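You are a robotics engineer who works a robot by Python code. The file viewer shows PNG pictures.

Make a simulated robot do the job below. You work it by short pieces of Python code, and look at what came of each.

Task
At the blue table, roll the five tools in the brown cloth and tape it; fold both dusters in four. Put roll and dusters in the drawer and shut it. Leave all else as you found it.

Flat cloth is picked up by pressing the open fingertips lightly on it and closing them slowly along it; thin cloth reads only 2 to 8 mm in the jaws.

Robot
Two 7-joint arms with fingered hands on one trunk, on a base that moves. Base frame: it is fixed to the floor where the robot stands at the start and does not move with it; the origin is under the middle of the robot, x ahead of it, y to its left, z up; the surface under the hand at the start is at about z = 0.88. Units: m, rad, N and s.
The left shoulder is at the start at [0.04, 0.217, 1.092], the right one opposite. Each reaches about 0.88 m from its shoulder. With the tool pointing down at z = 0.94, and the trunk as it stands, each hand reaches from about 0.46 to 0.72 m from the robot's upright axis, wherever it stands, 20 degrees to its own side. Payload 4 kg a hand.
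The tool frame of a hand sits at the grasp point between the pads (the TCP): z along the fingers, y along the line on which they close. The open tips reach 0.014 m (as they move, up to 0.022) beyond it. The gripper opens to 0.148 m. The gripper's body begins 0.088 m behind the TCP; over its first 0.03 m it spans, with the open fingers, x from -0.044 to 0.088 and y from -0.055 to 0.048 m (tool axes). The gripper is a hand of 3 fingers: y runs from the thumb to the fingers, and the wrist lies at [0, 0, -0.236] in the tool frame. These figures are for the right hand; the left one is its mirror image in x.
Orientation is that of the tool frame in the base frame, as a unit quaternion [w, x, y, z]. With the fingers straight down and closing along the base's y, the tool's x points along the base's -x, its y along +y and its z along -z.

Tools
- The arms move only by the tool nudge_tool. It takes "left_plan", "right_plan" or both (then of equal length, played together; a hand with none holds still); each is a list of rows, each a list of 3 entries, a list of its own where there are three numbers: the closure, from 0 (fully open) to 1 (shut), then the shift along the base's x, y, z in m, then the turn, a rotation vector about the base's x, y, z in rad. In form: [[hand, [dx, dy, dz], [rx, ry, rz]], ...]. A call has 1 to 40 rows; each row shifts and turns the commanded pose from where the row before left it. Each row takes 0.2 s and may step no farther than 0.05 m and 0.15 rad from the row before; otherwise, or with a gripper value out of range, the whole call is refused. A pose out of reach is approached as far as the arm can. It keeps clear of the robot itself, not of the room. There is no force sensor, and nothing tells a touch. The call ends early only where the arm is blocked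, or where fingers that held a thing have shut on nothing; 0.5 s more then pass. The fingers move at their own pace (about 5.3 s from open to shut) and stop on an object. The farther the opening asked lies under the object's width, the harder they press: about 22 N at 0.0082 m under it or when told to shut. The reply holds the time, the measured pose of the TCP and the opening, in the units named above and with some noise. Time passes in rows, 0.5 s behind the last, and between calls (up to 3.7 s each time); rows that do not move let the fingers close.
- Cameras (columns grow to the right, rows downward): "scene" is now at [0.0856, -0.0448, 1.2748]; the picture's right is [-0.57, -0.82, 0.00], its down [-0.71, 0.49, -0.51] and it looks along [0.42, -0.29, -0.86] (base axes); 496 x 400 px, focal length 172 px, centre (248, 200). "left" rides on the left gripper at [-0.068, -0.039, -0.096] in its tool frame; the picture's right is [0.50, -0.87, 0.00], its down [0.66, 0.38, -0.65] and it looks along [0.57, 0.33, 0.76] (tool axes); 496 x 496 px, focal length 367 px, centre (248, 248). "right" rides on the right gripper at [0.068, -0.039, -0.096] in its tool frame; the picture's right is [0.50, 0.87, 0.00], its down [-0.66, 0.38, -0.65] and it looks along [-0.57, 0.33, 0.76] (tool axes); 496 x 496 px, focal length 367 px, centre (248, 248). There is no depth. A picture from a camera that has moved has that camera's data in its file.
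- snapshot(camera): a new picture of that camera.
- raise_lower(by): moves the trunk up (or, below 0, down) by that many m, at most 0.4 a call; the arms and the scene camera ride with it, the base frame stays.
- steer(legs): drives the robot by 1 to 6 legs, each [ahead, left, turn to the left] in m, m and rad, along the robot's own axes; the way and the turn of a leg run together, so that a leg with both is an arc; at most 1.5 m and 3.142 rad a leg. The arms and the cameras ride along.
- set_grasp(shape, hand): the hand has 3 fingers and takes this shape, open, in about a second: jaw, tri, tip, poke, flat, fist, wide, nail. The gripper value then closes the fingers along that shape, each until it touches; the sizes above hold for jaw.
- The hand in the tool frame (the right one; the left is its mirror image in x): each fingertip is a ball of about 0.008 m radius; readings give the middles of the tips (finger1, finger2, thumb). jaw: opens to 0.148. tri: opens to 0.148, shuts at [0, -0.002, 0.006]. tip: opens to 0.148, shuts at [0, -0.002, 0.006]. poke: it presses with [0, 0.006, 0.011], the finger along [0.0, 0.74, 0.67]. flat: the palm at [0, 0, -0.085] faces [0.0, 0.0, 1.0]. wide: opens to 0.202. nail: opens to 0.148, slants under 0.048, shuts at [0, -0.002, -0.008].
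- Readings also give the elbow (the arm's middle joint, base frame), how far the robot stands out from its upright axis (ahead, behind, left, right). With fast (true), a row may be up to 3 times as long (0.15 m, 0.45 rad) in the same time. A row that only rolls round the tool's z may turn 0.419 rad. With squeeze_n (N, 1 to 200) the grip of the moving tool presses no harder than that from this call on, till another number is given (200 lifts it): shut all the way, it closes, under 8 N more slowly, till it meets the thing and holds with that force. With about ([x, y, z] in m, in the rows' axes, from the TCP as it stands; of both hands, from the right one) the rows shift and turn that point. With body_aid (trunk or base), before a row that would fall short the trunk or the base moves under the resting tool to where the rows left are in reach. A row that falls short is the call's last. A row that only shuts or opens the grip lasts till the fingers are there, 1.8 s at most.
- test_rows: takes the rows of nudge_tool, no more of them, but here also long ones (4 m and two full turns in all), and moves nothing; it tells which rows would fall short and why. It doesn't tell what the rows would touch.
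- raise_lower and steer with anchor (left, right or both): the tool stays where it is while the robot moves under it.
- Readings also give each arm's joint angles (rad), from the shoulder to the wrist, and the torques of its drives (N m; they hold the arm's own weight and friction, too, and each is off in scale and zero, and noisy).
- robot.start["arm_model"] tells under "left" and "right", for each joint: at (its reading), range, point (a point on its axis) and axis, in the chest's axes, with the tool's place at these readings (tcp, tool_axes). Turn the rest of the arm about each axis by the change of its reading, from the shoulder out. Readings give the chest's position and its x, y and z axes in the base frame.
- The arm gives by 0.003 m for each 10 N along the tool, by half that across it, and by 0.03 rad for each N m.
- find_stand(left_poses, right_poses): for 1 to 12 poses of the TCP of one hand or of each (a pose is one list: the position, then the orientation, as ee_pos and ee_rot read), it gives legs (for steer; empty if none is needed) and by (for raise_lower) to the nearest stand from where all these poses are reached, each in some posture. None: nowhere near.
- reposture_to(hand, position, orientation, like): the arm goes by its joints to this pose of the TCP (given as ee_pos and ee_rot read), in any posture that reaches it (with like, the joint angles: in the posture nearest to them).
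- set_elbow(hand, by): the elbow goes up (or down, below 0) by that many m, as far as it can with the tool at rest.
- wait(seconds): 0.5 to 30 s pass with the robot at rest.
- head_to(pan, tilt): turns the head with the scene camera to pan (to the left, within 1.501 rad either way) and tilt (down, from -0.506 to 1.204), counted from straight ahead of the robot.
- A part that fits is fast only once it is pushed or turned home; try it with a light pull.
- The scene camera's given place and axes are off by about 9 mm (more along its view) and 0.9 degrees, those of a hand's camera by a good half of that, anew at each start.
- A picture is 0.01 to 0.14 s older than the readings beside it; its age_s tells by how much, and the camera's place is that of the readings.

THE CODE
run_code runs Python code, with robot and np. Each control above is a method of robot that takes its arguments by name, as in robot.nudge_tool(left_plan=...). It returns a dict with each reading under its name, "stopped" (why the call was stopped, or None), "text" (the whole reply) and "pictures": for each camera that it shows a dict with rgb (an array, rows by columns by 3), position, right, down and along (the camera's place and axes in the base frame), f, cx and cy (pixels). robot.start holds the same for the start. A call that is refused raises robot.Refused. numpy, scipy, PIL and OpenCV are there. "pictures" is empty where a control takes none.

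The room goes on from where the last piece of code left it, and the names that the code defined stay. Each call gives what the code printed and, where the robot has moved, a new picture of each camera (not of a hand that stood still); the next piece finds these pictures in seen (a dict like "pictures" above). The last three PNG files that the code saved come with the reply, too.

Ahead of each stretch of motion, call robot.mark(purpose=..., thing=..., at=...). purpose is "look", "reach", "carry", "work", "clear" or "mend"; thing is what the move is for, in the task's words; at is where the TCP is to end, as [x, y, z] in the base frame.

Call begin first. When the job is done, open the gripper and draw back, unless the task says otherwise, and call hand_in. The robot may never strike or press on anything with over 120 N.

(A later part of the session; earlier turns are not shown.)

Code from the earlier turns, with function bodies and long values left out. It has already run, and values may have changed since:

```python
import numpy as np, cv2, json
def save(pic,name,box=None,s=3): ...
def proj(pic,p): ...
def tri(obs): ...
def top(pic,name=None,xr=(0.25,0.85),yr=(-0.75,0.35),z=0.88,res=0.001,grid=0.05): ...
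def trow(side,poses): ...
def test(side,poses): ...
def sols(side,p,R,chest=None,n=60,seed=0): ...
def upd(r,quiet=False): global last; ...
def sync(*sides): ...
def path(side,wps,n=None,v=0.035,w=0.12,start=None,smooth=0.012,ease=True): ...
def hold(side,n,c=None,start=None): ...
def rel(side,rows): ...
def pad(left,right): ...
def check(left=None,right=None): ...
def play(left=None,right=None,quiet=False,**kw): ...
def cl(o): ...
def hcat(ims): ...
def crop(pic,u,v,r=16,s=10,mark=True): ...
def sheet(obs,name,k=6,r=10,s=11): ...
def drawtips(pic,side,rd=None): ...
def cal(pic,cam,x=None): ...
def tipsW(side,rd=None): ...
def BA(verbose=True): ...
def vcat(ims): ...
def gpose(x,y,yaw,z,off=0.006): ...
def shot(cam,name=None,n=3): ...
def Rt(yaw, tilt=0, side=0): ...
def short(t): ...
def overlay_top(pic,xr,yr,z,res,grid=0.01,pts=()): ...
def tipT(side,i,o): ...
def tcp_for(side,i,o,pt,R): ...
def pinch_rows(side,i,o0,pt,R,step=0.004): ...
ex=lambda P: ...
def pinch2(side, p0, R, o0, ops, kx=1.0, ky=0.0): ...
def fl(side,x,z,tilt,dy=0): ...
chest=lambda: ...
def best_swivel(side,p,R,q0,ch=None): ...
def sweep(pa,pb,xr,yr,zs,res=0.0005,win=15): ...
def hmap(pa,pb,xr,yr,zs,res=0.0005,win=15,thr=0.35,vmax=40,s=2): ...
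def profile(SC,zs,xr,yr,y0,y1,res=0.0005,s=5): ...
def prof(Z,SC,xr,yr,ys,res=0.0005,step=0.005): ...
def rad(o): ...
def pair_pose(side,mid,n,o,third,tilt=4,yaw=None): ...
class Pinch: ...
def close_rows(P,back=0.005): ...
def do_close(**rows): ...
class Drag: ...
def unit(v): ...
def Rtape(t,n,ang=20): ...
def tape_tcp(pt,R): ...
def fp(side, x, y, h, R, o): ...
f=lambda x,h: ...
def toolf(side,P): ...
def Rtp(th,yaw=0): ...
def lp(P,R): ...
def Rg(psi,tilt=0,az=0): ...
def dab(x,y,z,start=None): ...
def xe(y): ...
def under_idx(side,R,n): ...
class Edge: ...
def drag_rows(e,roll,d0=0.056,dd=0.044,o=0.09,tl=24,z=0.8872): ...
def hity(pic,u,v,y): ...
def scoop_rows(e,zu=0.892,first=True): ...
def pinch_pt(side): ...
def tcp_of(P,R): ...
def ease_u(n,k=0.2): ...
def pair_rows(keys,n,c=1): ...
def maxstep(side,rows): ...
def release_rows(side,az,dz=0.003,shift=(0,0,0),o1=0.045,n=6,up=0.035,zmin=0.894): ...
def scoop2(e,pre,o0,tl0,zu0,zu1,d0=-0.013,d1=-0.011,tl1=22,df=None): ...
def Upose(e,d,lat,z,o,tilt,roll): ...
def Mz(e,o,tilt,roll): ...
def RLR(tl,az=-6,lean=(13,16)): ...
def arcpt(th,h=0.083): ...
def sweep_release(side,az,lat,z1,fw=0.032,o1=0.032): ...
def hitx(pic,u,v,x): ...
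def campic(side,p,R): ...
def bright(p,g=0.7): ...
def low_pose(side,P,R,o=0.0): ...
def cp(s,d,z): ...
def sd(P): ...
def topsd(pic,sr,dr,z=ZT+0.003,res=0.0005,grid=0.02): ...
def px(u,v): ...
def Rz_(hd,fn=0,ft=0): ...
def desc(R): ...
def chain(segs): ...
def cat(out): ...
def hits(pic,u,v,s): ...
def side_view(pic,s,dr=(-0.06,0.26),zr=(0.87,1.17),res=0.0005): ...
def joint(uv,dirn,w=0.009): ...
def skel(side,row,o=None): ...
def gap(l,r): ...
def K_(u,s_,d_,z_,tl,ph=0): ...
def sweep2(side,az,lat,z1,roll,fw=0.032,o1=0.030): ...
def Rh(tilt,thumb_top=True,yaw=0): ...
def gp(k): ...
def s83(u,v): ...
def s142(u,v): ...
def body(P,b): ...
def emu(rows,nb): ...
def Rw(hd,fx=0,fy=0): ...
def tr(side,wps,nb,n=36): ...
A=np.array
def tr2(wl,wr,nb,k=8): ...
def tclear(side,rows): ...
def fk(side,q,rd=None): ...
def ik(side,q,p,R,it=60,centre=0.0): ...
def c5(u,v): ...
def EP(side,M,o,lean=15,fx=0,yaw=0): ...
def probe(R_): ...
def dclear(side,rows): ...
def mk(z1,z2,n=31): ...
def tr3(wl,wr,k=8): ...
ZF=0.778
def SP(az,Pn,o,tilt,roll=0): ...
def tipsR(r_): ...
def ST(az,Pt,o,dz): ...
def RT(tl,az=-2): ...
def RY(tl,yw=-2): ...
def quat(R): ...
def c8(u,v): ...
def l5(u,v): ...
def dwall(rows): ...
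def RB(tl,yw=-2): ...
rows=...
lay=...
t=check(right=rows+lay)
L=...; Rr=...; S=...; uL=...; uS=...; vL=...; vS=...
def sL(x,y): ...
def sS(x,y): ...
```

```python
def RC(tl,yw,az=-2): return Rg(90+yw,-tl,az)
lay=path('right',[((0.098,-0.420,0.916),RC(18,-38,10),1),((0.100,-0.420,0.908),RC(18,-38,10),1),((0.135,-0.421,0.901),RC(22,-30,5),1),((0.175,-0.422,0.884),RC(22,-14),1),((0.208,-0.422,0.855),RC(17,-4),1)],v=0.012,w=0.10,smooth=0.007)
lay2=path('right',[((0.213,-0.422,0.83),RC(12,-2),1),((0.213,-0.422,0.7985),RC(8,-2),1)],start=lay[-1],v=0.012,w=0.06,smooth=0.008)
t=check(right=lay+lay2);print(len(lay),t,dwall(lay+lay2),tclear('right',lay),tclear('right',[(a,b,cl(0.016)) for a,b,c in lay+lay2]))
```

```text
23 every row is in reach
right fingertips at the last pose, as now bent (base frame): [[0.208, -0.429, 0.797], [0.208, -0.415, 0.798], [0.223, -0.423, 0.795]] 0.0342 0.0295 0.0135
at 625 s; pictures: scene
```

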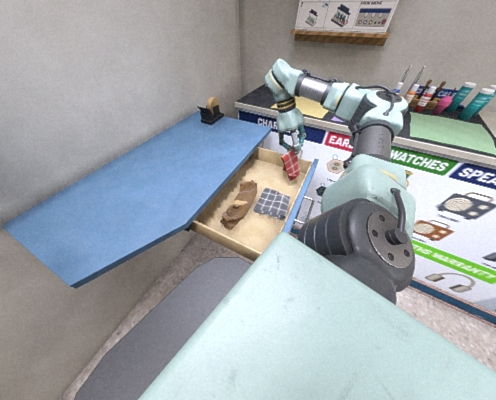

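```python
robot.mark(purpose='carry',thing='red duster',at=[0.213,-0.422,0.7985])
r=play(None,lay)
S=shot('scene','S211',n=12);Rr=shot('right','R211');L=shot('left','L211',n=10)
uS,vS=proj(S,[0.16,-0.41,0.82]).astype(int);a=cv2.resize(bright(S['rgb'][vS-30:vS+30,uS-30:uS+30]),None,fx=12,fy=12,interpolation=cv2.INTER_CUBIC)
uL,vL=proj(L,[0.16,-0.41,0.82]).astype(int);b=cv2.resize(bright(L['rgb'][vL-45:vL+45,uL-45:uL+45])[::-1,::-1],None,fx=8,fy=8,interpolation=cv2.INTER_CUBIC)
save(hcat([a,b]),'a.png',s=1);save(bright(Rr),'c.png',s=2)
```

```text
t=630.1 stopped: None | base [-0.0216, 0.2417, -0.273] chest [-0.0172, 0.2394, 1.0913]
  left [0.4589 0.3412 0.9997] err mm [-1.1  1.2 -0.3] rot [-0.2  0.  -0.1] open 0.0392 q [ 1.72  0.97 -1.3   2.   -1.92  2.    1.23]
     tips [[0.4353, 0.3535, 0.9895], [0.4592, 0.3127, 1.0015], [0.4831, 0.3535, 0.9905]] tau [16.84, -0.9, 4.24, -2.39, 0.12, -0.13, 0.01]
  right [ 0.208  -0.4229  0.8555] err mm [ 0.  -0.9  0.5] rot [-0.2  0.6 -0.2] open 0.0122 q [ 1.83  1.23 -1.98  1.33 -2.25  2.15 -0.87]
     tips [[0.2029, -0.4292, 0.8541], [0.2035, -0.4154, 0.8539], [0.2173, -0.4236, 0.8486]] tau [12.15, -3.32, 7.42, -0.42, 0.04, 0.06, 0.07]
at 630 s; pictures: scene, right, a.png, c.png
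```

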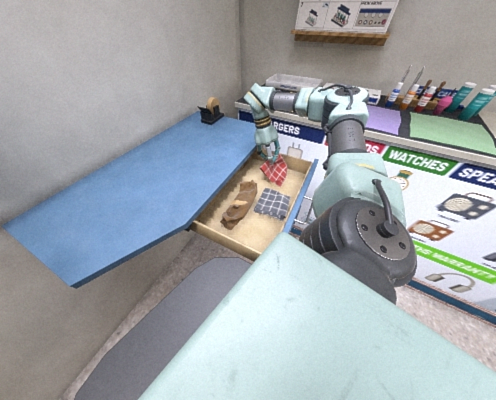

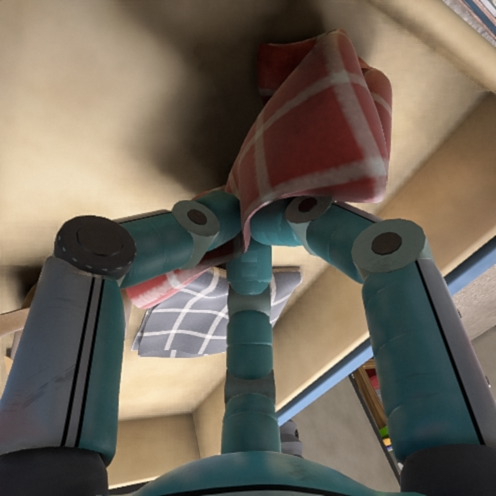

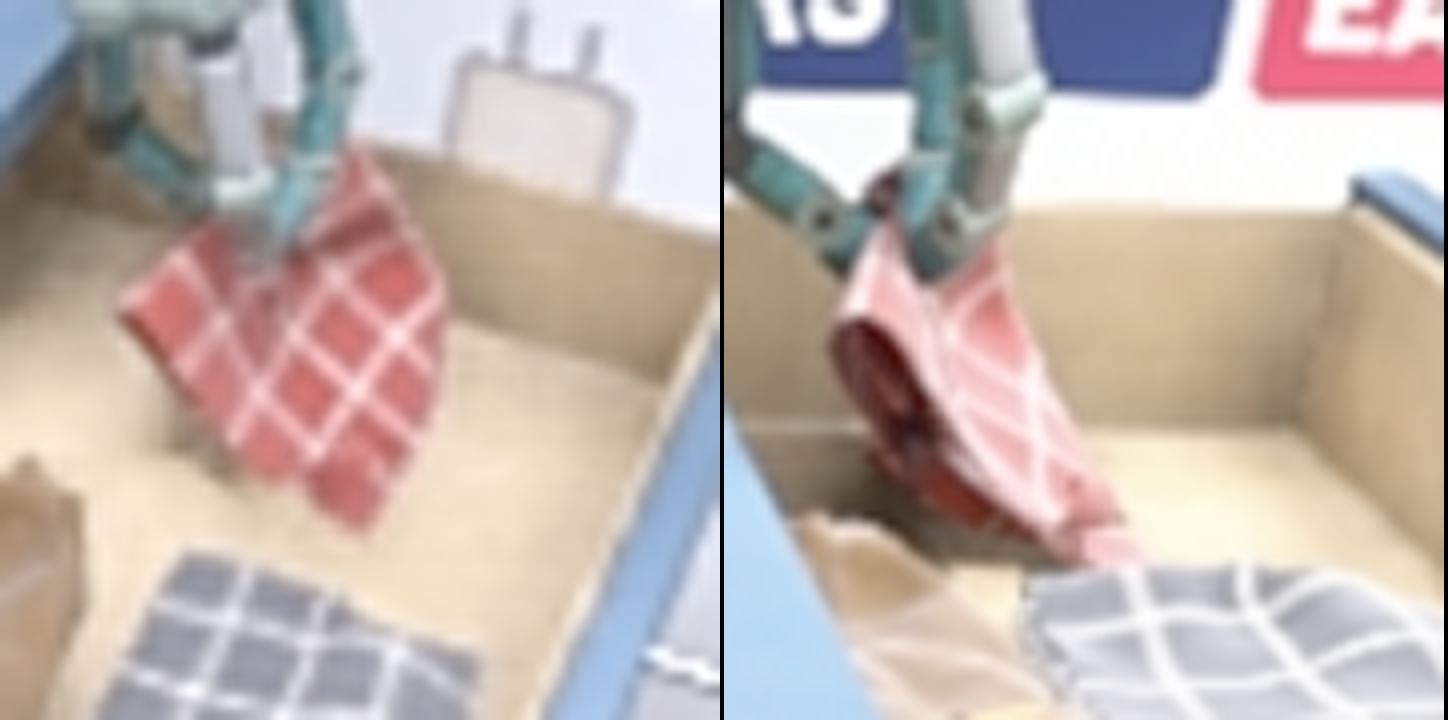

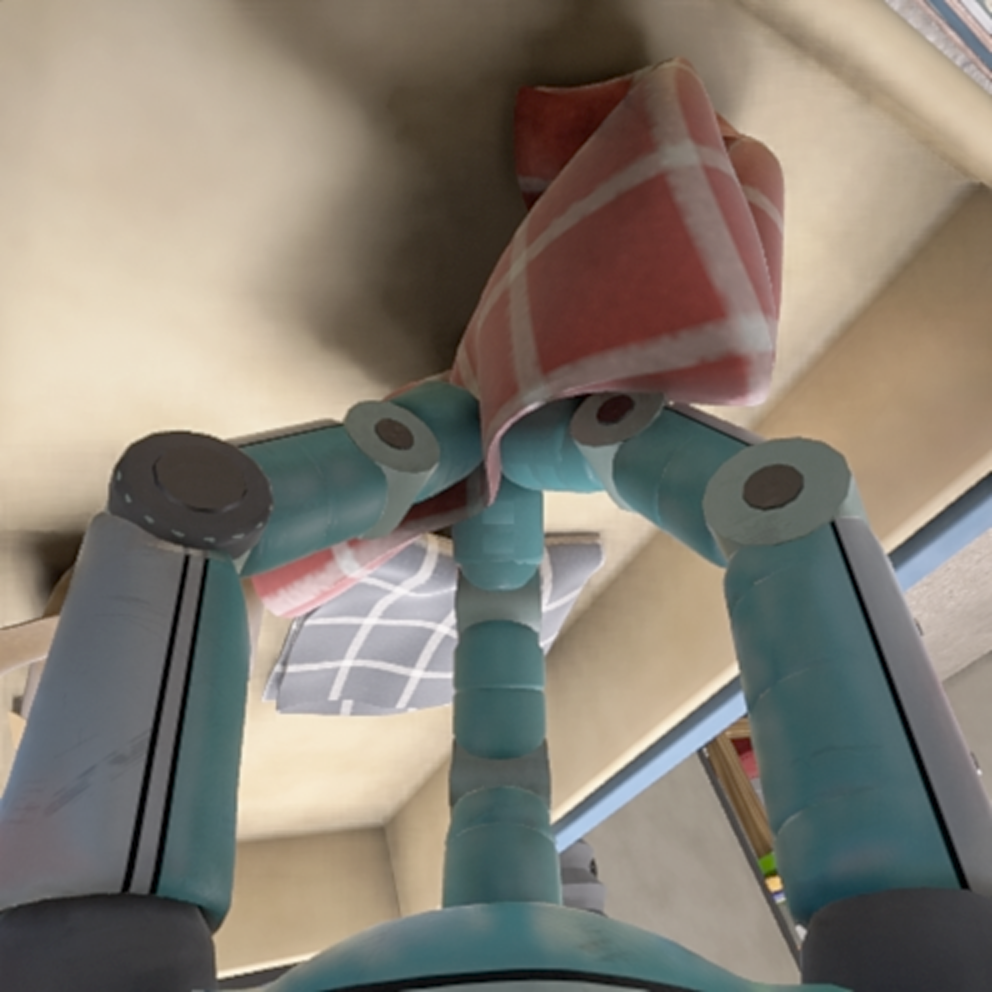

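```python
up=path('right',[((0.195,-0.422,0.91),RC(8,-3),1),((0.13,-0.422,0.99),RC(-8,-3),1),((0.03,-0.422,1.0),RC(-10,-3),1),((-0.025,-0.422,0.995),RC(-10,-3),1),((-0.025,-0.422,0.945),RC(-10,-3),1)],v=0.03,w=0.10,smooth=0.012)
dr=path('right',[((0.03,-0.422,0.92),RC(-5,-2),1),((0.08,-0.422,0.885),RC(8,-2),1),((0.118,-0.422,0.858),RC(18,-2),1)],start=up[-1],v=0.016,w=0.08,smooth=0.008)
dr2=path('right',[((0.155,-0.422,0.822),RC(22,-2),1),((0.183,-0.422,0.803),RC(18,-2),1),((0.200,-0.422,0.7985),RC(13,-2),1)],start=dr[-1],v=0.012,w=0.08,smooth=0.008)
print(len(up),check(right=up)); print(len(dr),len(dr2),check(right=up+dr+dr2)); print(dwall(up+dr+dr2),tclear('right',[(a,b,cl(0.016)) for a,b,c in up+dr+dr2]))
```

```text
17 every row is in reach
right fingertips at the last pose, as now bent (base frame): [[-0.029, -0.429, 0.942], [-0.028, -0.415, 0.942], [-0.014, -0.423, 0.944]]
15 12 every row is in reach
right fingertips at the last pose, as now bent (base frame): [[0.195, -0.429, 0.797], [0.195, -0.415, 0.797], [0.209, -0.423, 0.793]]
0.0214 0.0148
at 630 s; pictures: scene
```

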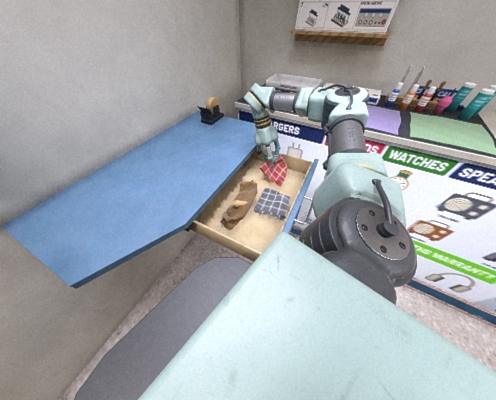

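```python
robot.mark(purpose='mend',thing='red duster (corner turned under)',at=[-0.025,-0.422,0.945])
r=play(None,up)
def views(n,c,hs=30,hl=45):
    global S,Rr,L,uS,vS,uL,vL
    S=shot('scene','S%d'%n,n=10);Rr=shot('right','R%d'%n);L=shot('left','L%d'%n,n=8)
    uS,vS=proj(S,c).astype(int);a=cv2.resize(bright(S['rgb'][vS-30:vS+30,uS-30:uS+30]),None,fx=12,fy=12,interpolation=cv2.INTER_CUBIC)
    uL,vL=np.clip(proj(L,c).astype(int),45,451);b=cv2.resize(bright(L['rgb'][vL-45:vL+45,uL-45:uL+45])[::-1,::-1],None,fx=8,fy=8,interpolation=cv2.INTER_CUBIC)
    save(hcat([a,b]),'a.png',s=1);save(bright(Rr),'c.png',s=2)
views(212,[0.0,-0.42,0.87])
```

```text
t=634.0 stopped: None | base [-0.0216, 0.2417, -0.273] chest [-0.0191, 0.2397, 1.0906]
  left [0.4586 0.341  0.9999] err mm [-1.4  1.  -0.1] rot [-0.1 -0.  -0. ] open 0.0392 q [ 1.73  0.97 -1.31  1.99 -1.92  1.99  1.22]
     tips [[0.435, 0.3533, 0.9897], [0.4589, 0.3125, 1.0016], [0.4828, 0.3534, 0.9908]] tau [16.15, -0.98, 3.87, -2.23, 0.18, -0.13, 0.06]
  right [-0.0254 -0.4229  0.9457] err mm [-0.4 -0.9  0.7] rot [-0.   0.6 -0.3] open 0.0122 q [ 1.73  2.07 -1.33  1.81 -2.31  2.28 -1.28]
     tips [[-0.0293, -0.4293, 0.9423], [-0.0287, -0.4155, 0.9421], [-0.0139, -0.4235, 0.9437]] tau [-0.97, -2.06, 7.25, 0.87, 0.24, -0.1, 0.06]
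at 634 s; pictures: scene, right, a.png, c.png
```

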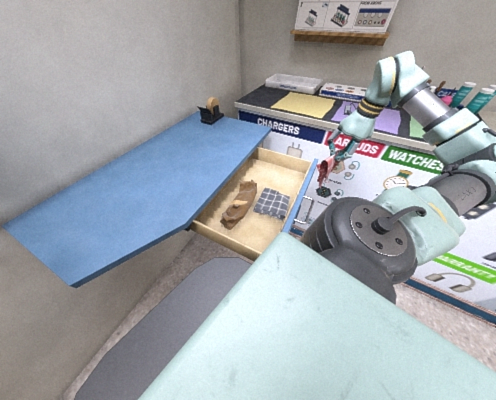

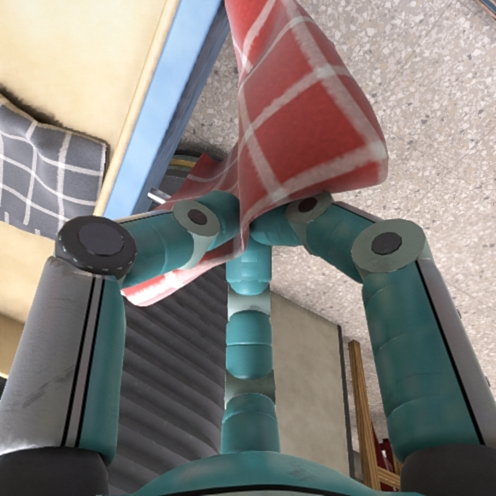

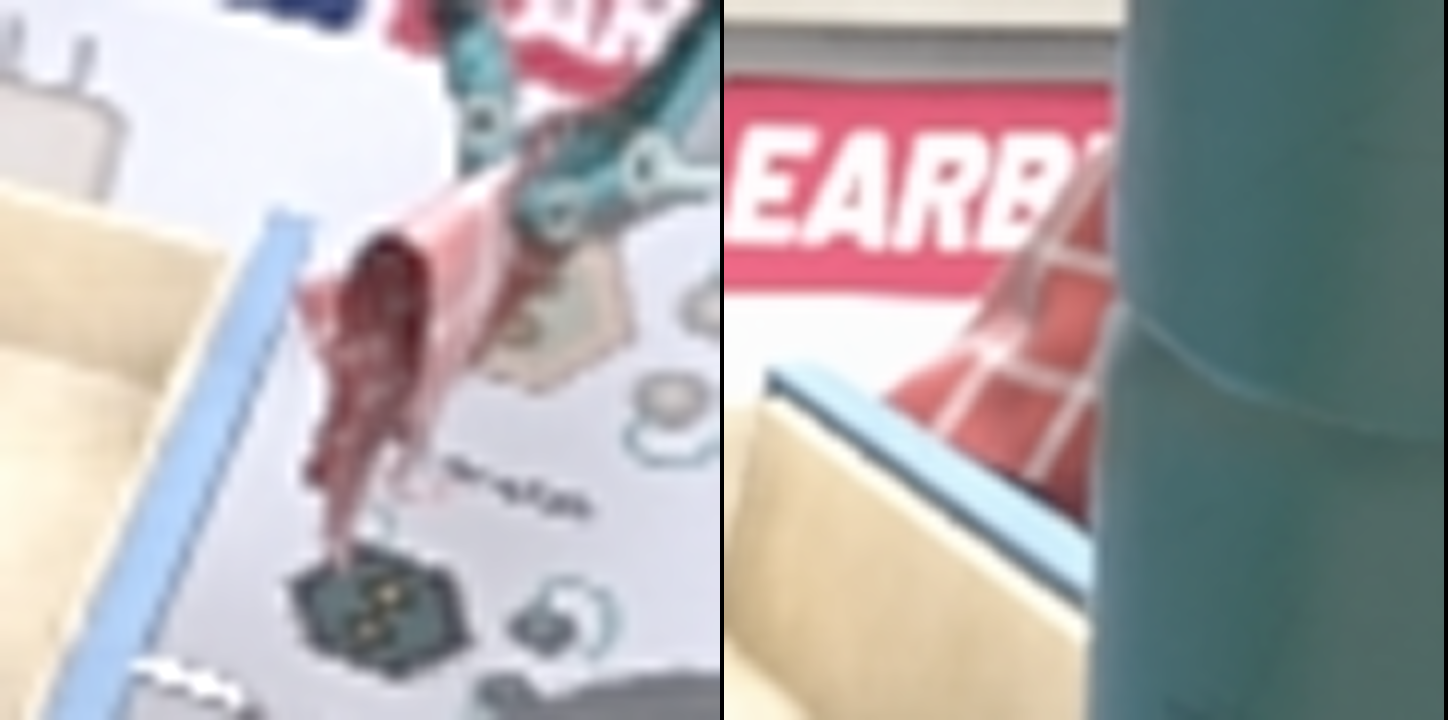

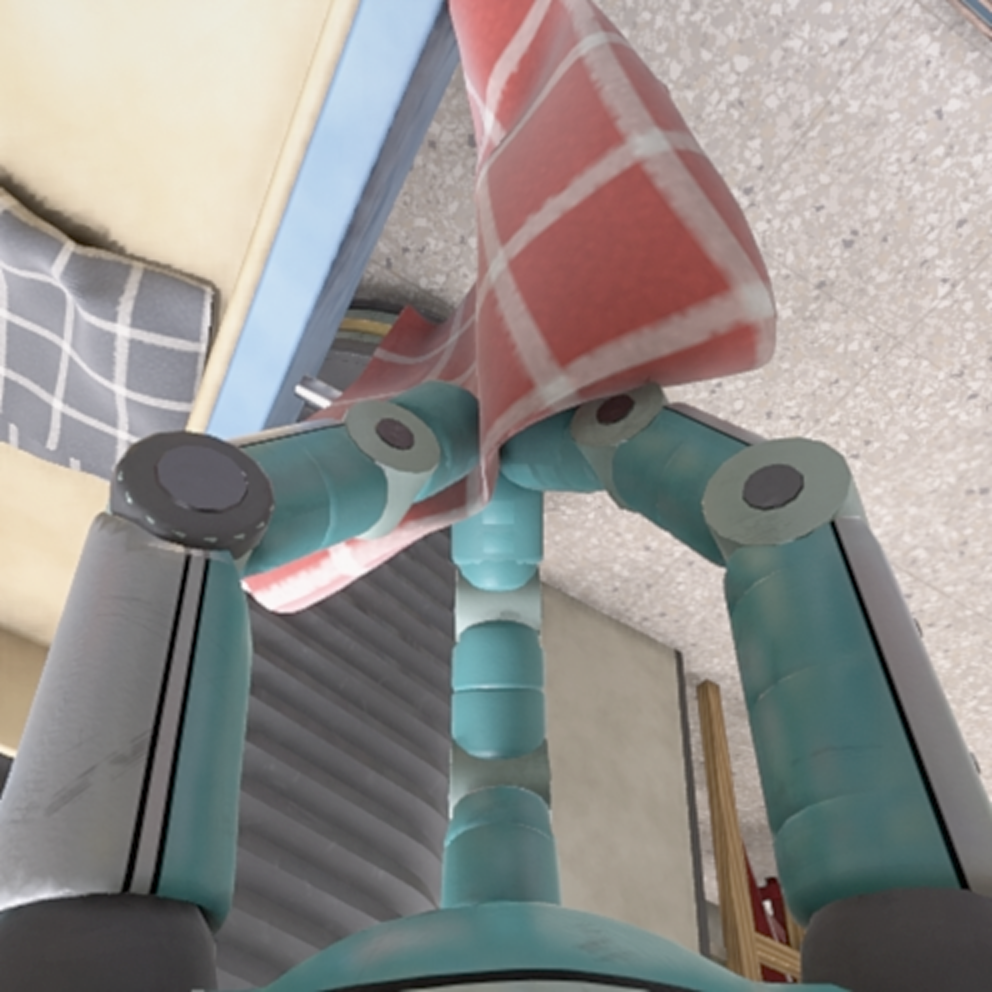

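```python
dr=path('right',[((-0.032,-0.422,0.925),None,1),((-0.025,-0.422,0.908),RC(-6,-3),1),((0.035,-0.422,0.908),RC(0,-3),1),((0.08,-0.422,0.885),RC(10,-2),1),((0.118,-0.422,0.858),RC(18,-2),1)],v=0.016,w=0.08,smooth=0.006)
t=check(right=dr);print(len(dr),t,dwall(dr))
if t.startswith('every'):
    robot.mark(purpose='carry',thing='red duster',at=[0.2,-0.422,0.7985])
    r=play(None,dr); views(213,[0.08,-0.42,0.85])
```

```text
17 every row is in reach
right fingertips at the last pose, as now bent (base frame): [[0.113, -0.429, 0.857], [0.113, -0.415, 0.857], [0.127, -0.423, 0.851]] 0.0216
t=638.2 stopped: None | base [-0.0216, 0.2417, -0.272] chest [-0.0179, 0.2395, 1.0912]
  left [0.4586 0.3411 0.9999] err mm [-1.4  1.1 -0.1] rot [-0.1 -0.  -0. ] open 0.0392 q [ 1.73  0.97 -1.31  2.   -1.92  1.99  1.23]
     tips [[0.435, 0.3534, 0.9897], [0.4589, 0.3126, 1.0016], [0.4828, 0.3535, 0.9908]] tau [17.44, -1.23, 4.32, -2.68, 0.13, -0.15, -0.03]
  right [ 0.1179 -0.4227  0.8587] err mm [-0.1 -0.7  0.7] rot [-0.1  0.3  0. ] open 0.0122 q [ 1.57  1.49 -1.59  1.57 -2.51  2.37 -1.04]
     tips [[0.113, -0.4291, 0.8573], [0.1132, -0.4153, 0.8573], [0.126, -0.4226, 0.8511]] tau [9.24, -0.04, 7.6, -0.18, -0.06, 0.21, 0.01]
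at 639 s; pictures: scene, right, a.png, c.png
```

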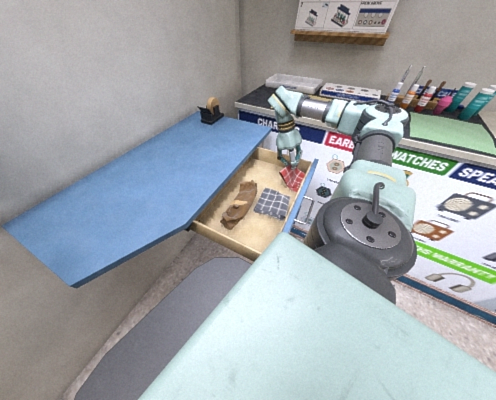

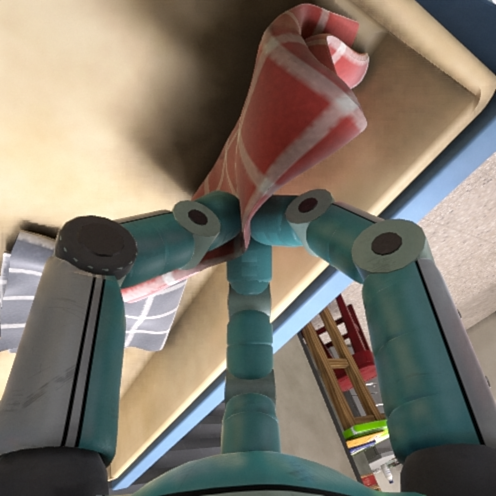

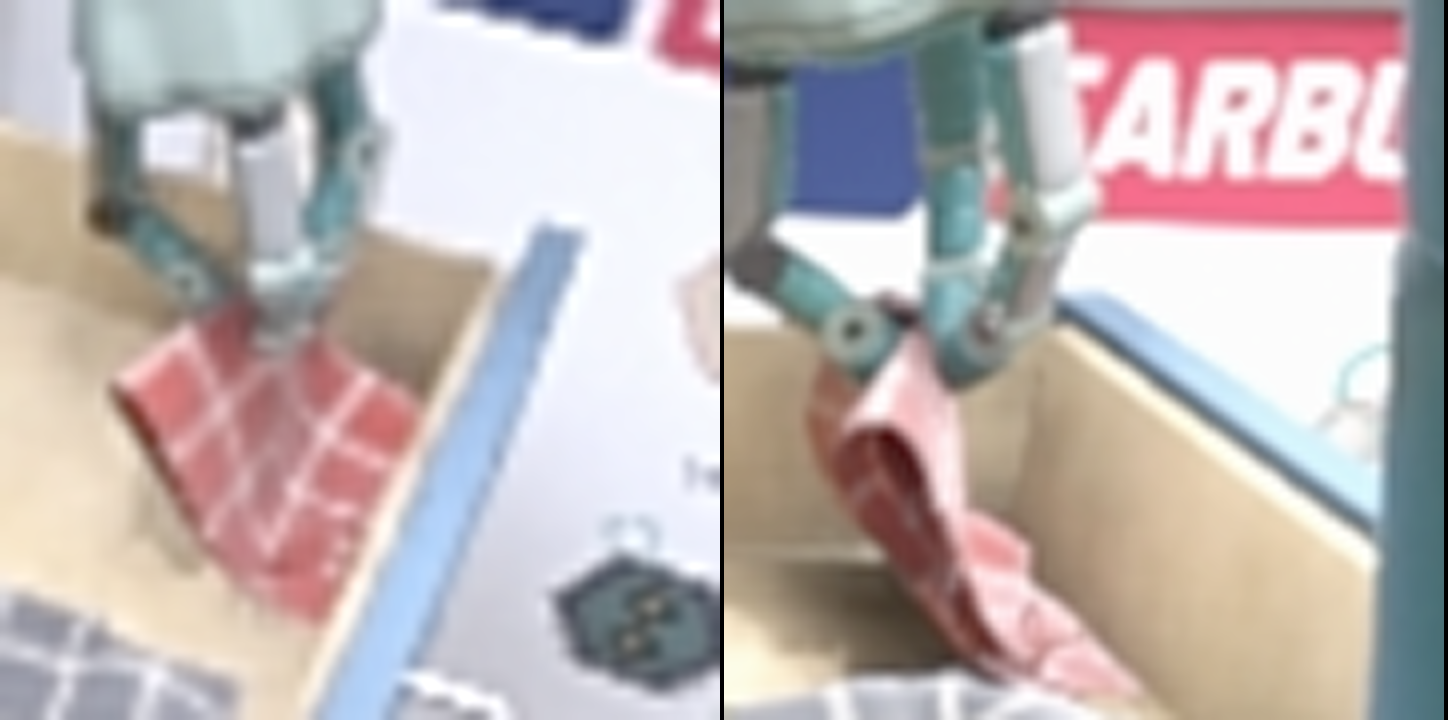

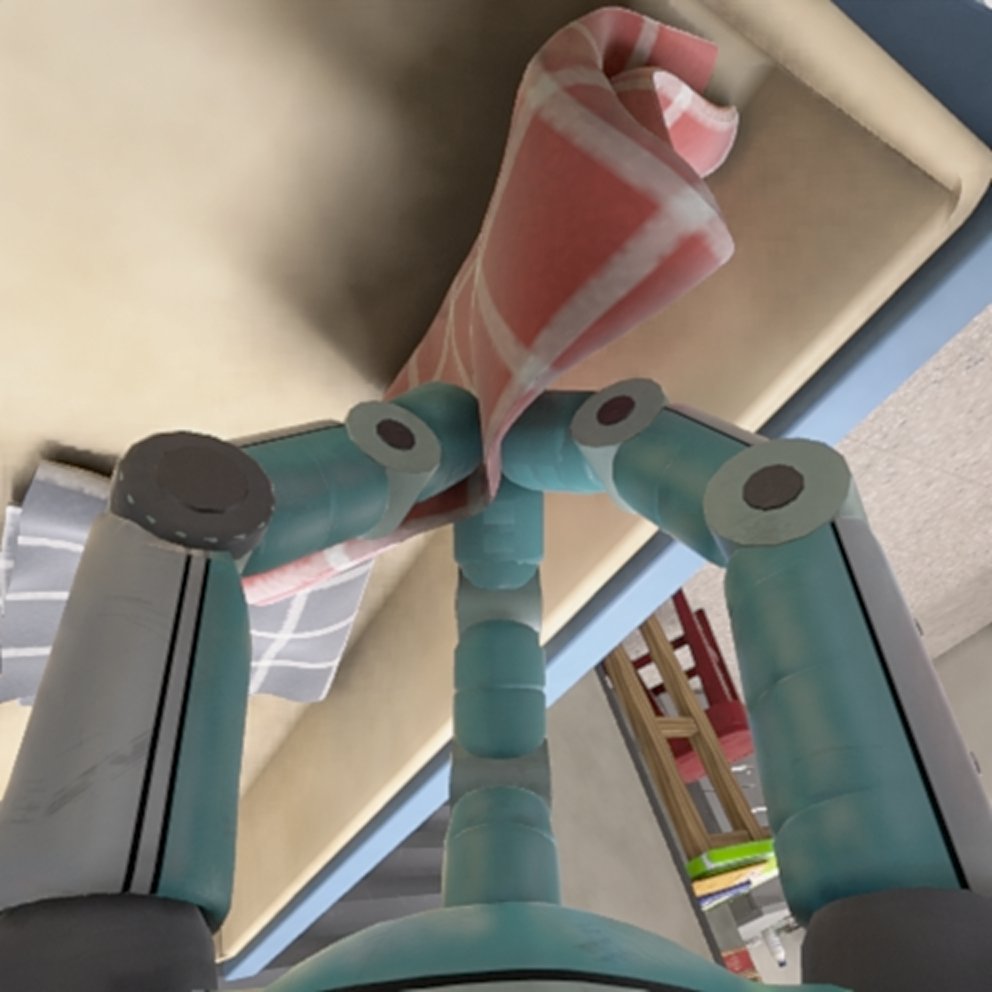

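```python
dr2=path('right',[((0.155,-0.421,0.838),RC(22,-2),1),((0.185,-0.420,0.812),RC(18,-2),1),((0.200,-0.420,0.7985),RC(13,-2),1)],v=0.012,w=0.08,smooth=0.008)
t=check(right=dr2);print(len(dr2),t,dwall(dr2),tclear('right',dr2))
if t.startswith('every'):
    r=play(None,dr2); views(214,[0.14,-0.42,0.80])
```

```text
12 every row is in reach
right fingertips at the last pose, as now bent (base frame): [[0.195, -0.427, 0.797], [0.195, -0.413, 0.797], [0.208, -0.421, 0.793]] 0.0297 0.0149
t=641.6 stopped: None | base [-0.0216, 0.2417, -0.272] chest [-0.0174, 0.2395, 1.0912]
  left [0.4588 0.3412 0.9997] err mm [-1.2  1.2 -0.3] rot [-0.2  0.  -0.1] open 0.0392 q [ 1.73  0.97 -1.31  2.   -1.92  1.99  1.23]
     tips [[0.4352, 0.3535, 0.9895], [0.4591, 0.3127, 1.0015], [0.483, 0.3535, 0.9905]] tau [16.64, -2.09, 3.9, -1.9, 0.12, -0.17, -0.07]
  right [ 0.1995 -0.4199  0.7987] err mm [-0.5  0.1  0.2] rot [-0.2  0.4 -0.1] open 0.0122 q [ 1.35  1.31 -1.48  1.41 -2.34  2.06 -0.83]
     tips [[0.1947, -0.4263, 0.7969], [0.1949, -0.4125, 0.7969], [0.209, -0.42, 0.7926]] tau [11.08, 4.14, 7.66, 0.77, 0.21, 0.04, 0.06]
at 642 s; pictures: scene, right, a.png, c.png
```

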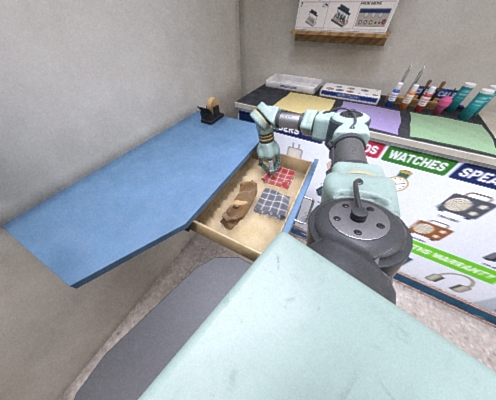

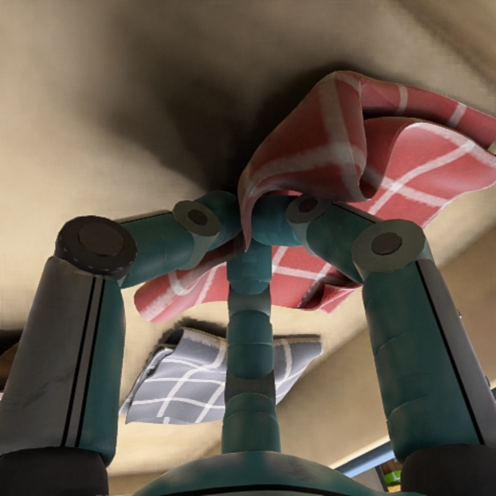

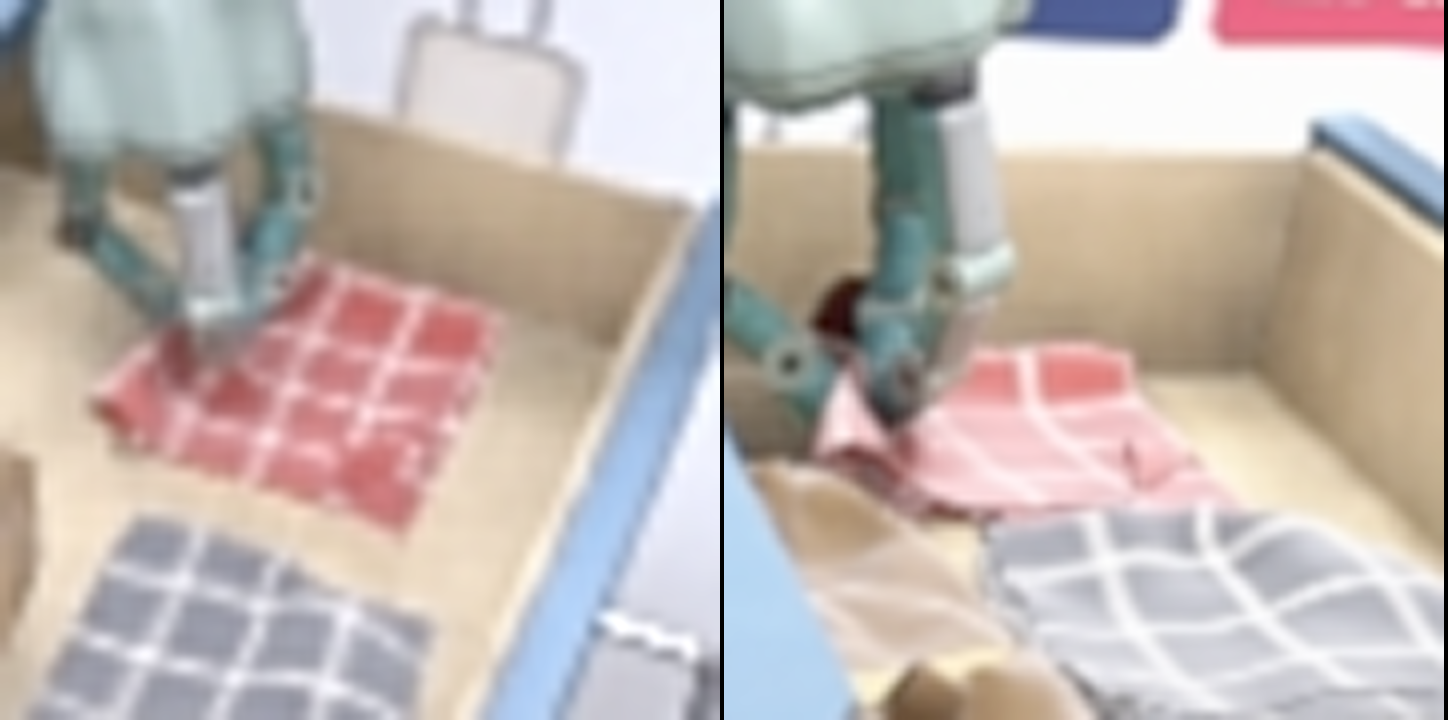

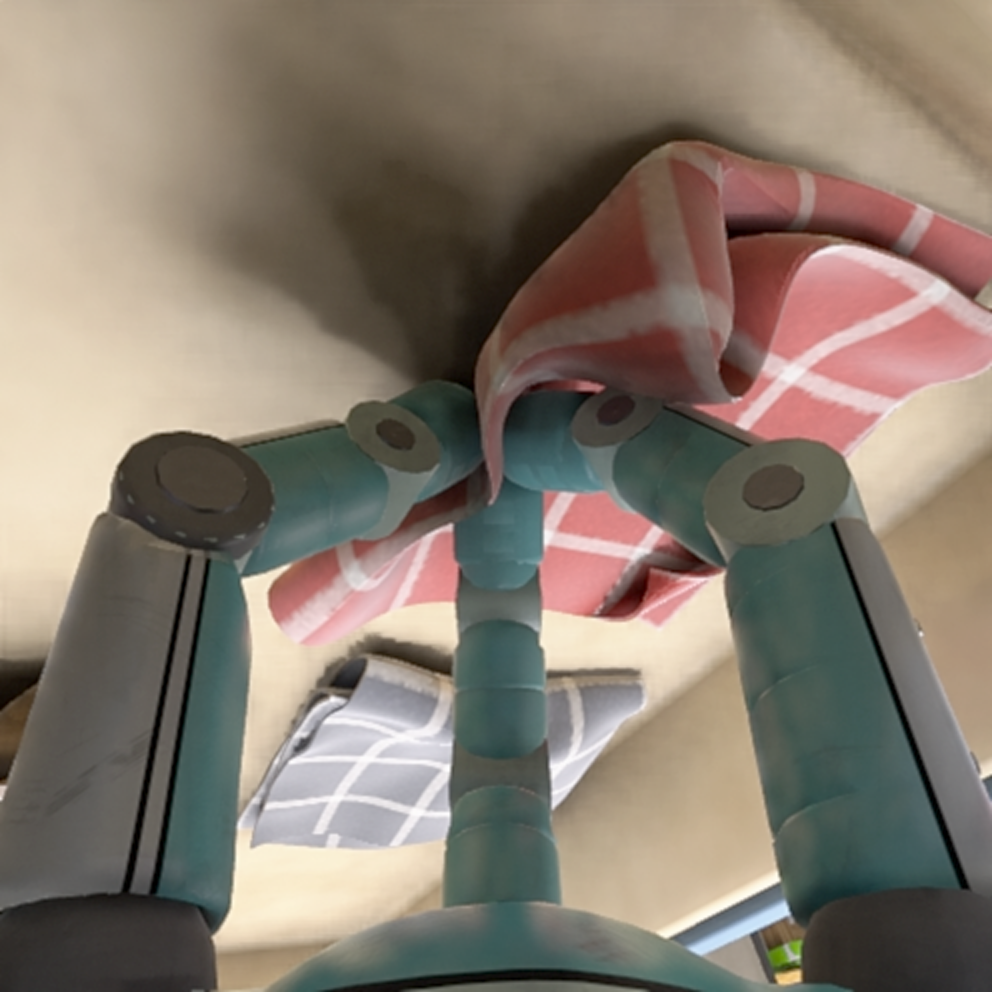

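```python
rr=[(A([0.2+0.022*k/6,-0.420,0.7985+0.003*k/6]),RC(13-10*k/6,-2),cl(0.008+0.026*k/6)) for k in range(1,7)]; rr+=[rr[-1]]
up=path('right',[(rr[-1][0]+A([0.0,0,0.03]),None,None),((0.185,-0.41,0.865),RC(2,-2),None),((0.15,-0.395,0.875),RC(2,-2),cl(0.03))],start=rr[-1],v=0.02)
t=check(right=rr+up);print(t,dwall(rr+up),tclear('right',rr+up),tipsR(rr[-1]))
if t.startswith('every'):
    robot.mark(purpose='clear',thing='red duster',at=[0.15,-0.395,0.875])
    r=play(None,rr+up); views(215,[0.14,-0.42,0.80])
    save(bright(top(Rr,None,(0.05,0.28),(-0.53,-0.30),z=0.785,res=0.0003)),'b.png',s=1)
```

```text
every row is in reach
right fingertips at the last pose, as now bent (base frame): [[0.145, -0.402, 0.873], [0.146, -0.388, 0.873], [0.161, -0.396, 0.871]] 0.0251 0.0106 [[0.2085, -0.4412, 0.7962], [0.21, -0.3979, 0.7962], [0.2466, -0.4209, 0.7942]]
t=645.2 stopped: None | base [-0.0216, 0.2417, -0.272] chest [-0.0181, 0.2396, 1.0912]
  left [0.4587 0.3411 0.9998] err mm [-1.3  1.1 -0.2] rot [-0.2  0.  -0.1] open 0.0392 q [ 1.73  0.97 -1.31  2.   -1.92  1.99  1.23]
     tips [[0.4351, 0.3534, 0.9896], [0.459, 0.3126, 1.0016], [0.4829, 0.3534, 0.9906]] tau [16.52, -1.96, 4.5, -2.82, 0.03, -0.17, 0.0]
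  right [ 0.1497 -0.3957  0.8754] err mm [-0.3 -0.7  0.4] rot [-0.   0.6 -0.1] open 0.0292 q [ 1.4   1.59 -1.33  1.76 -2.26  2.06 -0.76]
     tips [[0.1371, -0.4156, 0.87], [0.1396, -0.3749, 0.8699], [0.1727, -0.3958, 0.8682]] tau [6.67, 3.44, 7.9, 0.36, 0.23, 0.03, -0.02]
at 645 s; pictures: scene, right, a.png, c.png, b.png
```

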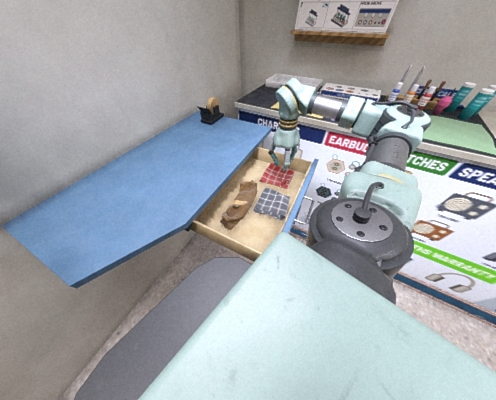

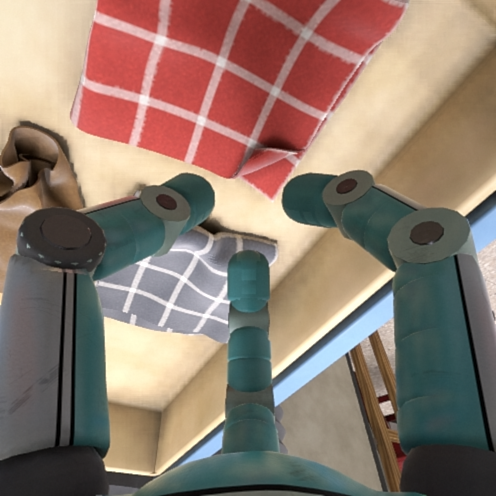

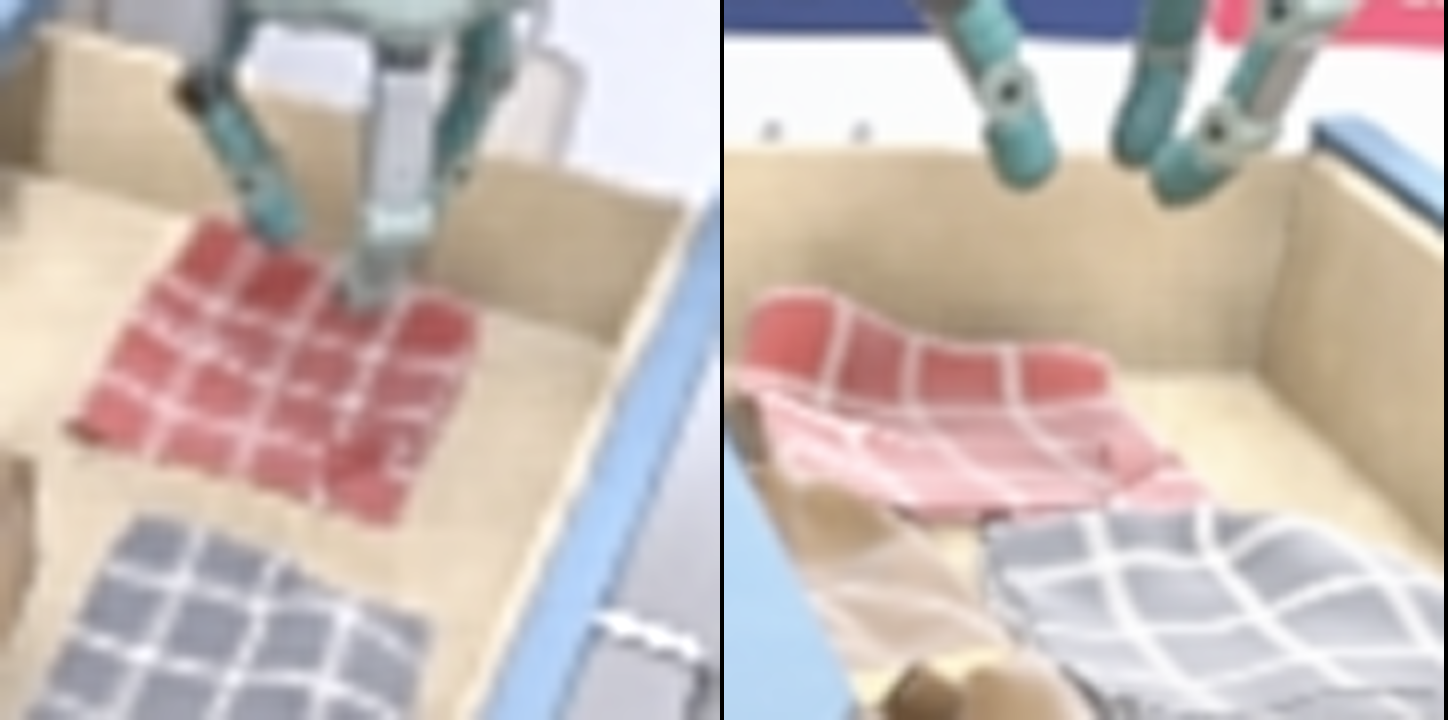

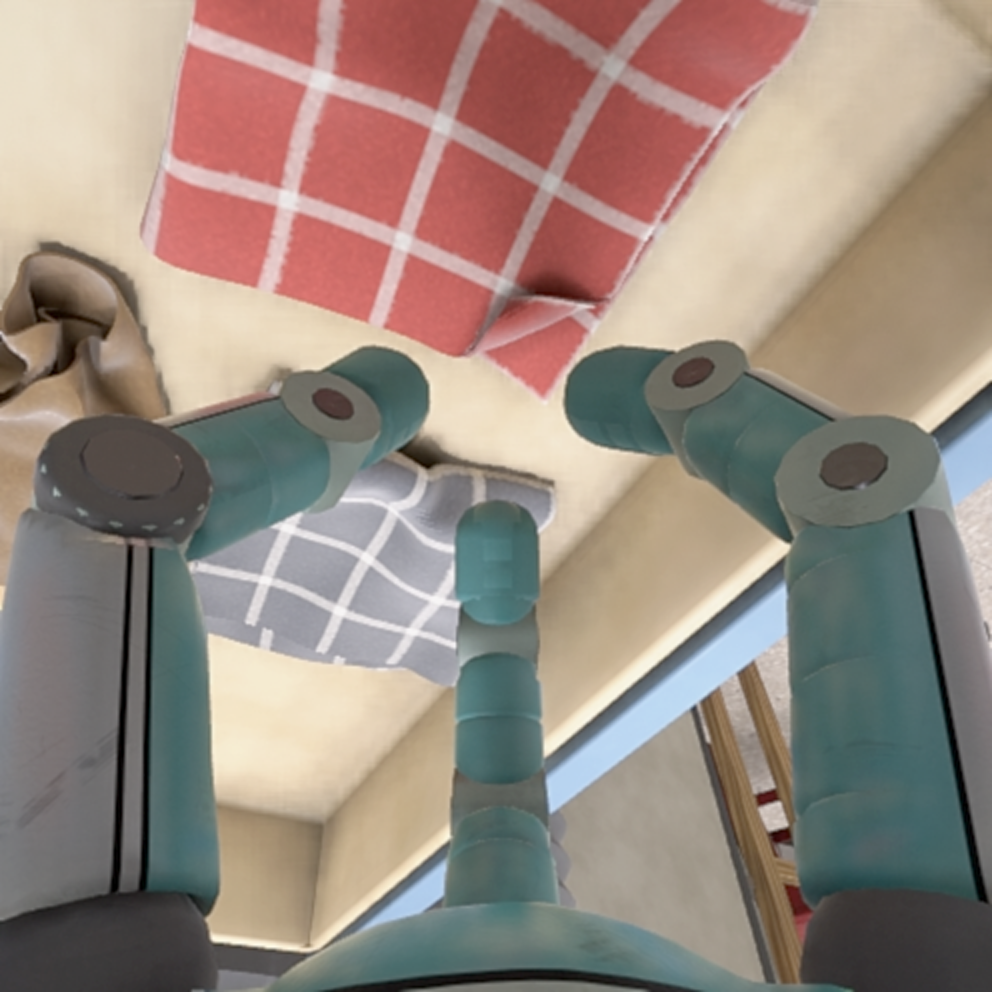

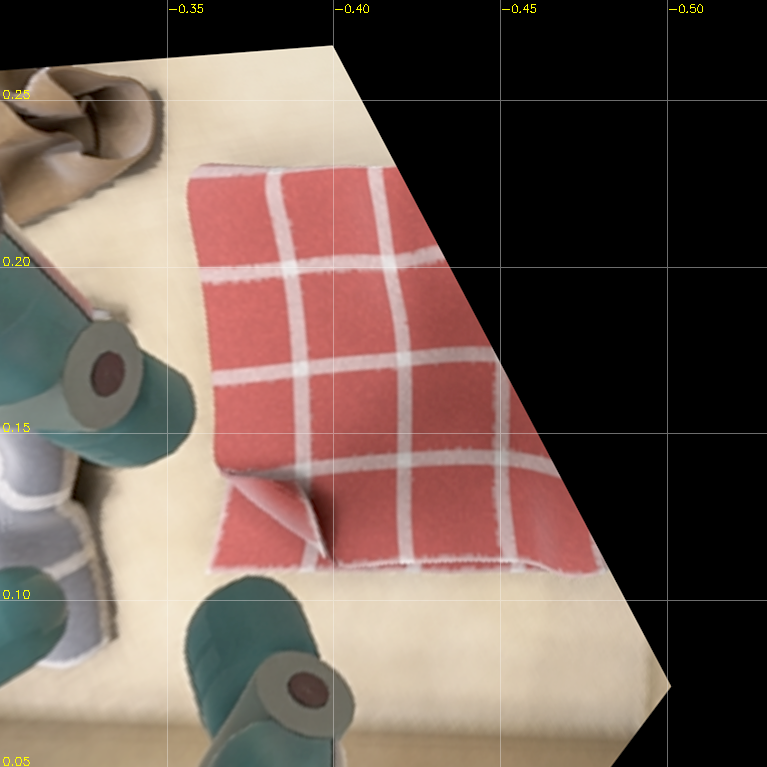

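```python
print('tip',tri([(L,*sL(1100,445)),(Rr,515/2,297/2)]))
print('fold L',tri([(L,*sL(1112,500)),(Rr,470/2,352/2)]))
print('fold R',tri([(L,*sL(1168,460)),(Rr,603/2,305/2)]))
print('corner',tri([(L,*sL(1213,503)),(Rr,545/2,400/2)]))
def TH(Pt,o,tl,az=-45):
    R=Rg(90+az,-tl,az); return (A(Pt)-R@tipT('right',2,o),R,cl(o))
for tl in (15,20,25):
    a0=TH([0.149,-0.407,ZF+0.0135],0.04,tl); a1=TH([0.113,-0.370,ZF+0.012],0.02,tl)
    rows=path('right',[(a0[0]+A([0.003,-0.003,0.03]),a0[1],a0[2]),a0,a1],v=0.02)
    print(tl,check(right=rows).split('\n')[0],dwall(rows),dwall([a1]),tclear('right',rows),tipsR(a0),tipsR(a1))
```

```text
tip (array([ 0.1378, -0.3907,  0.7852]), [[-1.3, 0.3], [-3.6, -3.7]])
fold L (array([ 0.1398, -0.3659,  0.7782]), [[-1.7, 0.4], [-4.1, -4.2]])
fold R (array([ 0.113 , -0.3982,  0.779 ]), [[-1.9, 0.7], [-4.9, -5.3]])
corner (array([ 0.1118, -0.3623,  0.7796]), [[-2.2, 0.8], [-5.0, -5.3]])
15 every row is in reach -0.0117 -0.0117 0.0878 [[0.1032, -0.3955, 0.8024], [0.1375, -0.3612, 0.8024], [0.149, -0.407, 0.7915]] [[0.0835, -0.3626, 0.797], [0.1056, -0.3405, 0.797], [0.113, -0.37, 0.79]]
20 every row is in reach -0.0094 -0.0094 0.0867 [[0.1039, -0.3962, 0.8059], [0.1382, -0.3619, 0.8059], [0.149, -0.407, 0.7915]] [[0.084, -0.3631, 0.7992], [0.1061, -0.341, 0.7992], [0.113, -0.37, 0.79]]
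25 every row is in reach -0.0059 -0.0059 0.0853 [[0.1049, -0.3972, 0.8092], [0.1392, -0.3629, 0.8092], [0.149, -0.407, 0.7915]] [[0.0847, -0.3637, 0.8014], [0.1067, -0.3417, 0.8014], [0.113, -0.37, 0.79]]
at 645 s; pictures: scene
```

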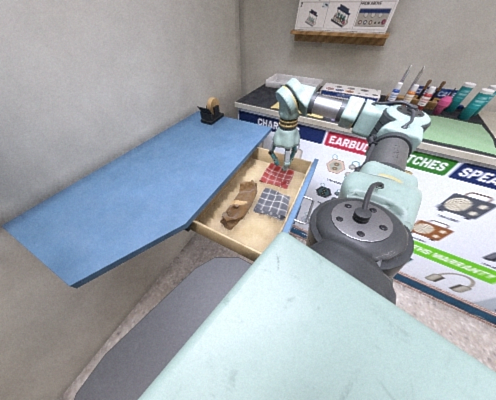

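```python
for az_ in (-25,-15,-5):
  for tl in (20,26):
    a0=TH([0.149,-0.407,ZF+0.0135],0.04,tl,az_); a1=TH([0.114,-0.371,ZF+0.012],0.016,tl,az_)
    rows=path('right',[(a0[0]+A([0.003,-0.003,0.03]),a0[1],a0[2]),a0,a1],v=0.02)
    print(az_,tl,check(right=rows).split('\n')[0],dwall([a1]),tclear('right',rows),tipsR(a0),tipsR(a1))
```

```text
-25 20 every row is in reach 0.0006 0.0868 [[0.103, -0.4123, 0.8059], [0.1235, -0.3683, 0.8059], [0.149, -0.407, 0.7915]] [[0.0877, -0.374, 0.7982], [0.0994, -0.3489, 0.7982], [0.114, -0.371, 0.79]]
-25 26 every row is in reach 0.0068 0.0835 [[0.1045, -0.413, 0.8099], [0.125, -0.3691, 0.8099], [0.149, -0.407, 0.7915]] [[0.0886, -0.3744, 0.8005], [0.1003, -0.3493, 0.8005], [0.114, -0.371, 0.79]]
-15 20 every row is in reach 0.0062 0.0868 [[0.1046, -0.4202, 0.8059], [0.1172, -0.3734, 0.8059], [0.149, -0.407, 0.7915]] [[0.0886, -0.3785, 0.7982], [0.0958, -0.3518, 0.7982], [0.114, -0.371, 0.79]]
-15 26 every row is in reach 0.0117 0.0818 [[0.1063, -0.4207, 0.8099], [0.1188, -0.3738, 0.8099], [0.149, -0.407, 0.7915]] [[0.0896, -0.3788, 0.8005], [0.0968, -0.352, 0.8005], [0.114, -0.371, 0.79]]
-5 20 every row is in reach 0.0126 0.0831 [[0.1076, -0.4277, 0.8059], [0.1118, -0.3794, 0.8059], [0.149, -0.407, 0.7915]] [[0.0903, -0.3828, 0.7982], [0.0927, -0.3552, 0.7982], [0.114, -0.371, 0.79]]
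-5 26 every row is in reach 0.016 0.0717 [[0.1093, -0.4279, 0.8099], [0.1135, -0.3796, 0.8099], [0.149, -0.407, 0.7915]] [[0.0913, -0.3829, 0.8005], [0.0937, -0.3553, 0.8005], [0.114, -0.371, 0.79]]
at 645 s; pictures: scene
```

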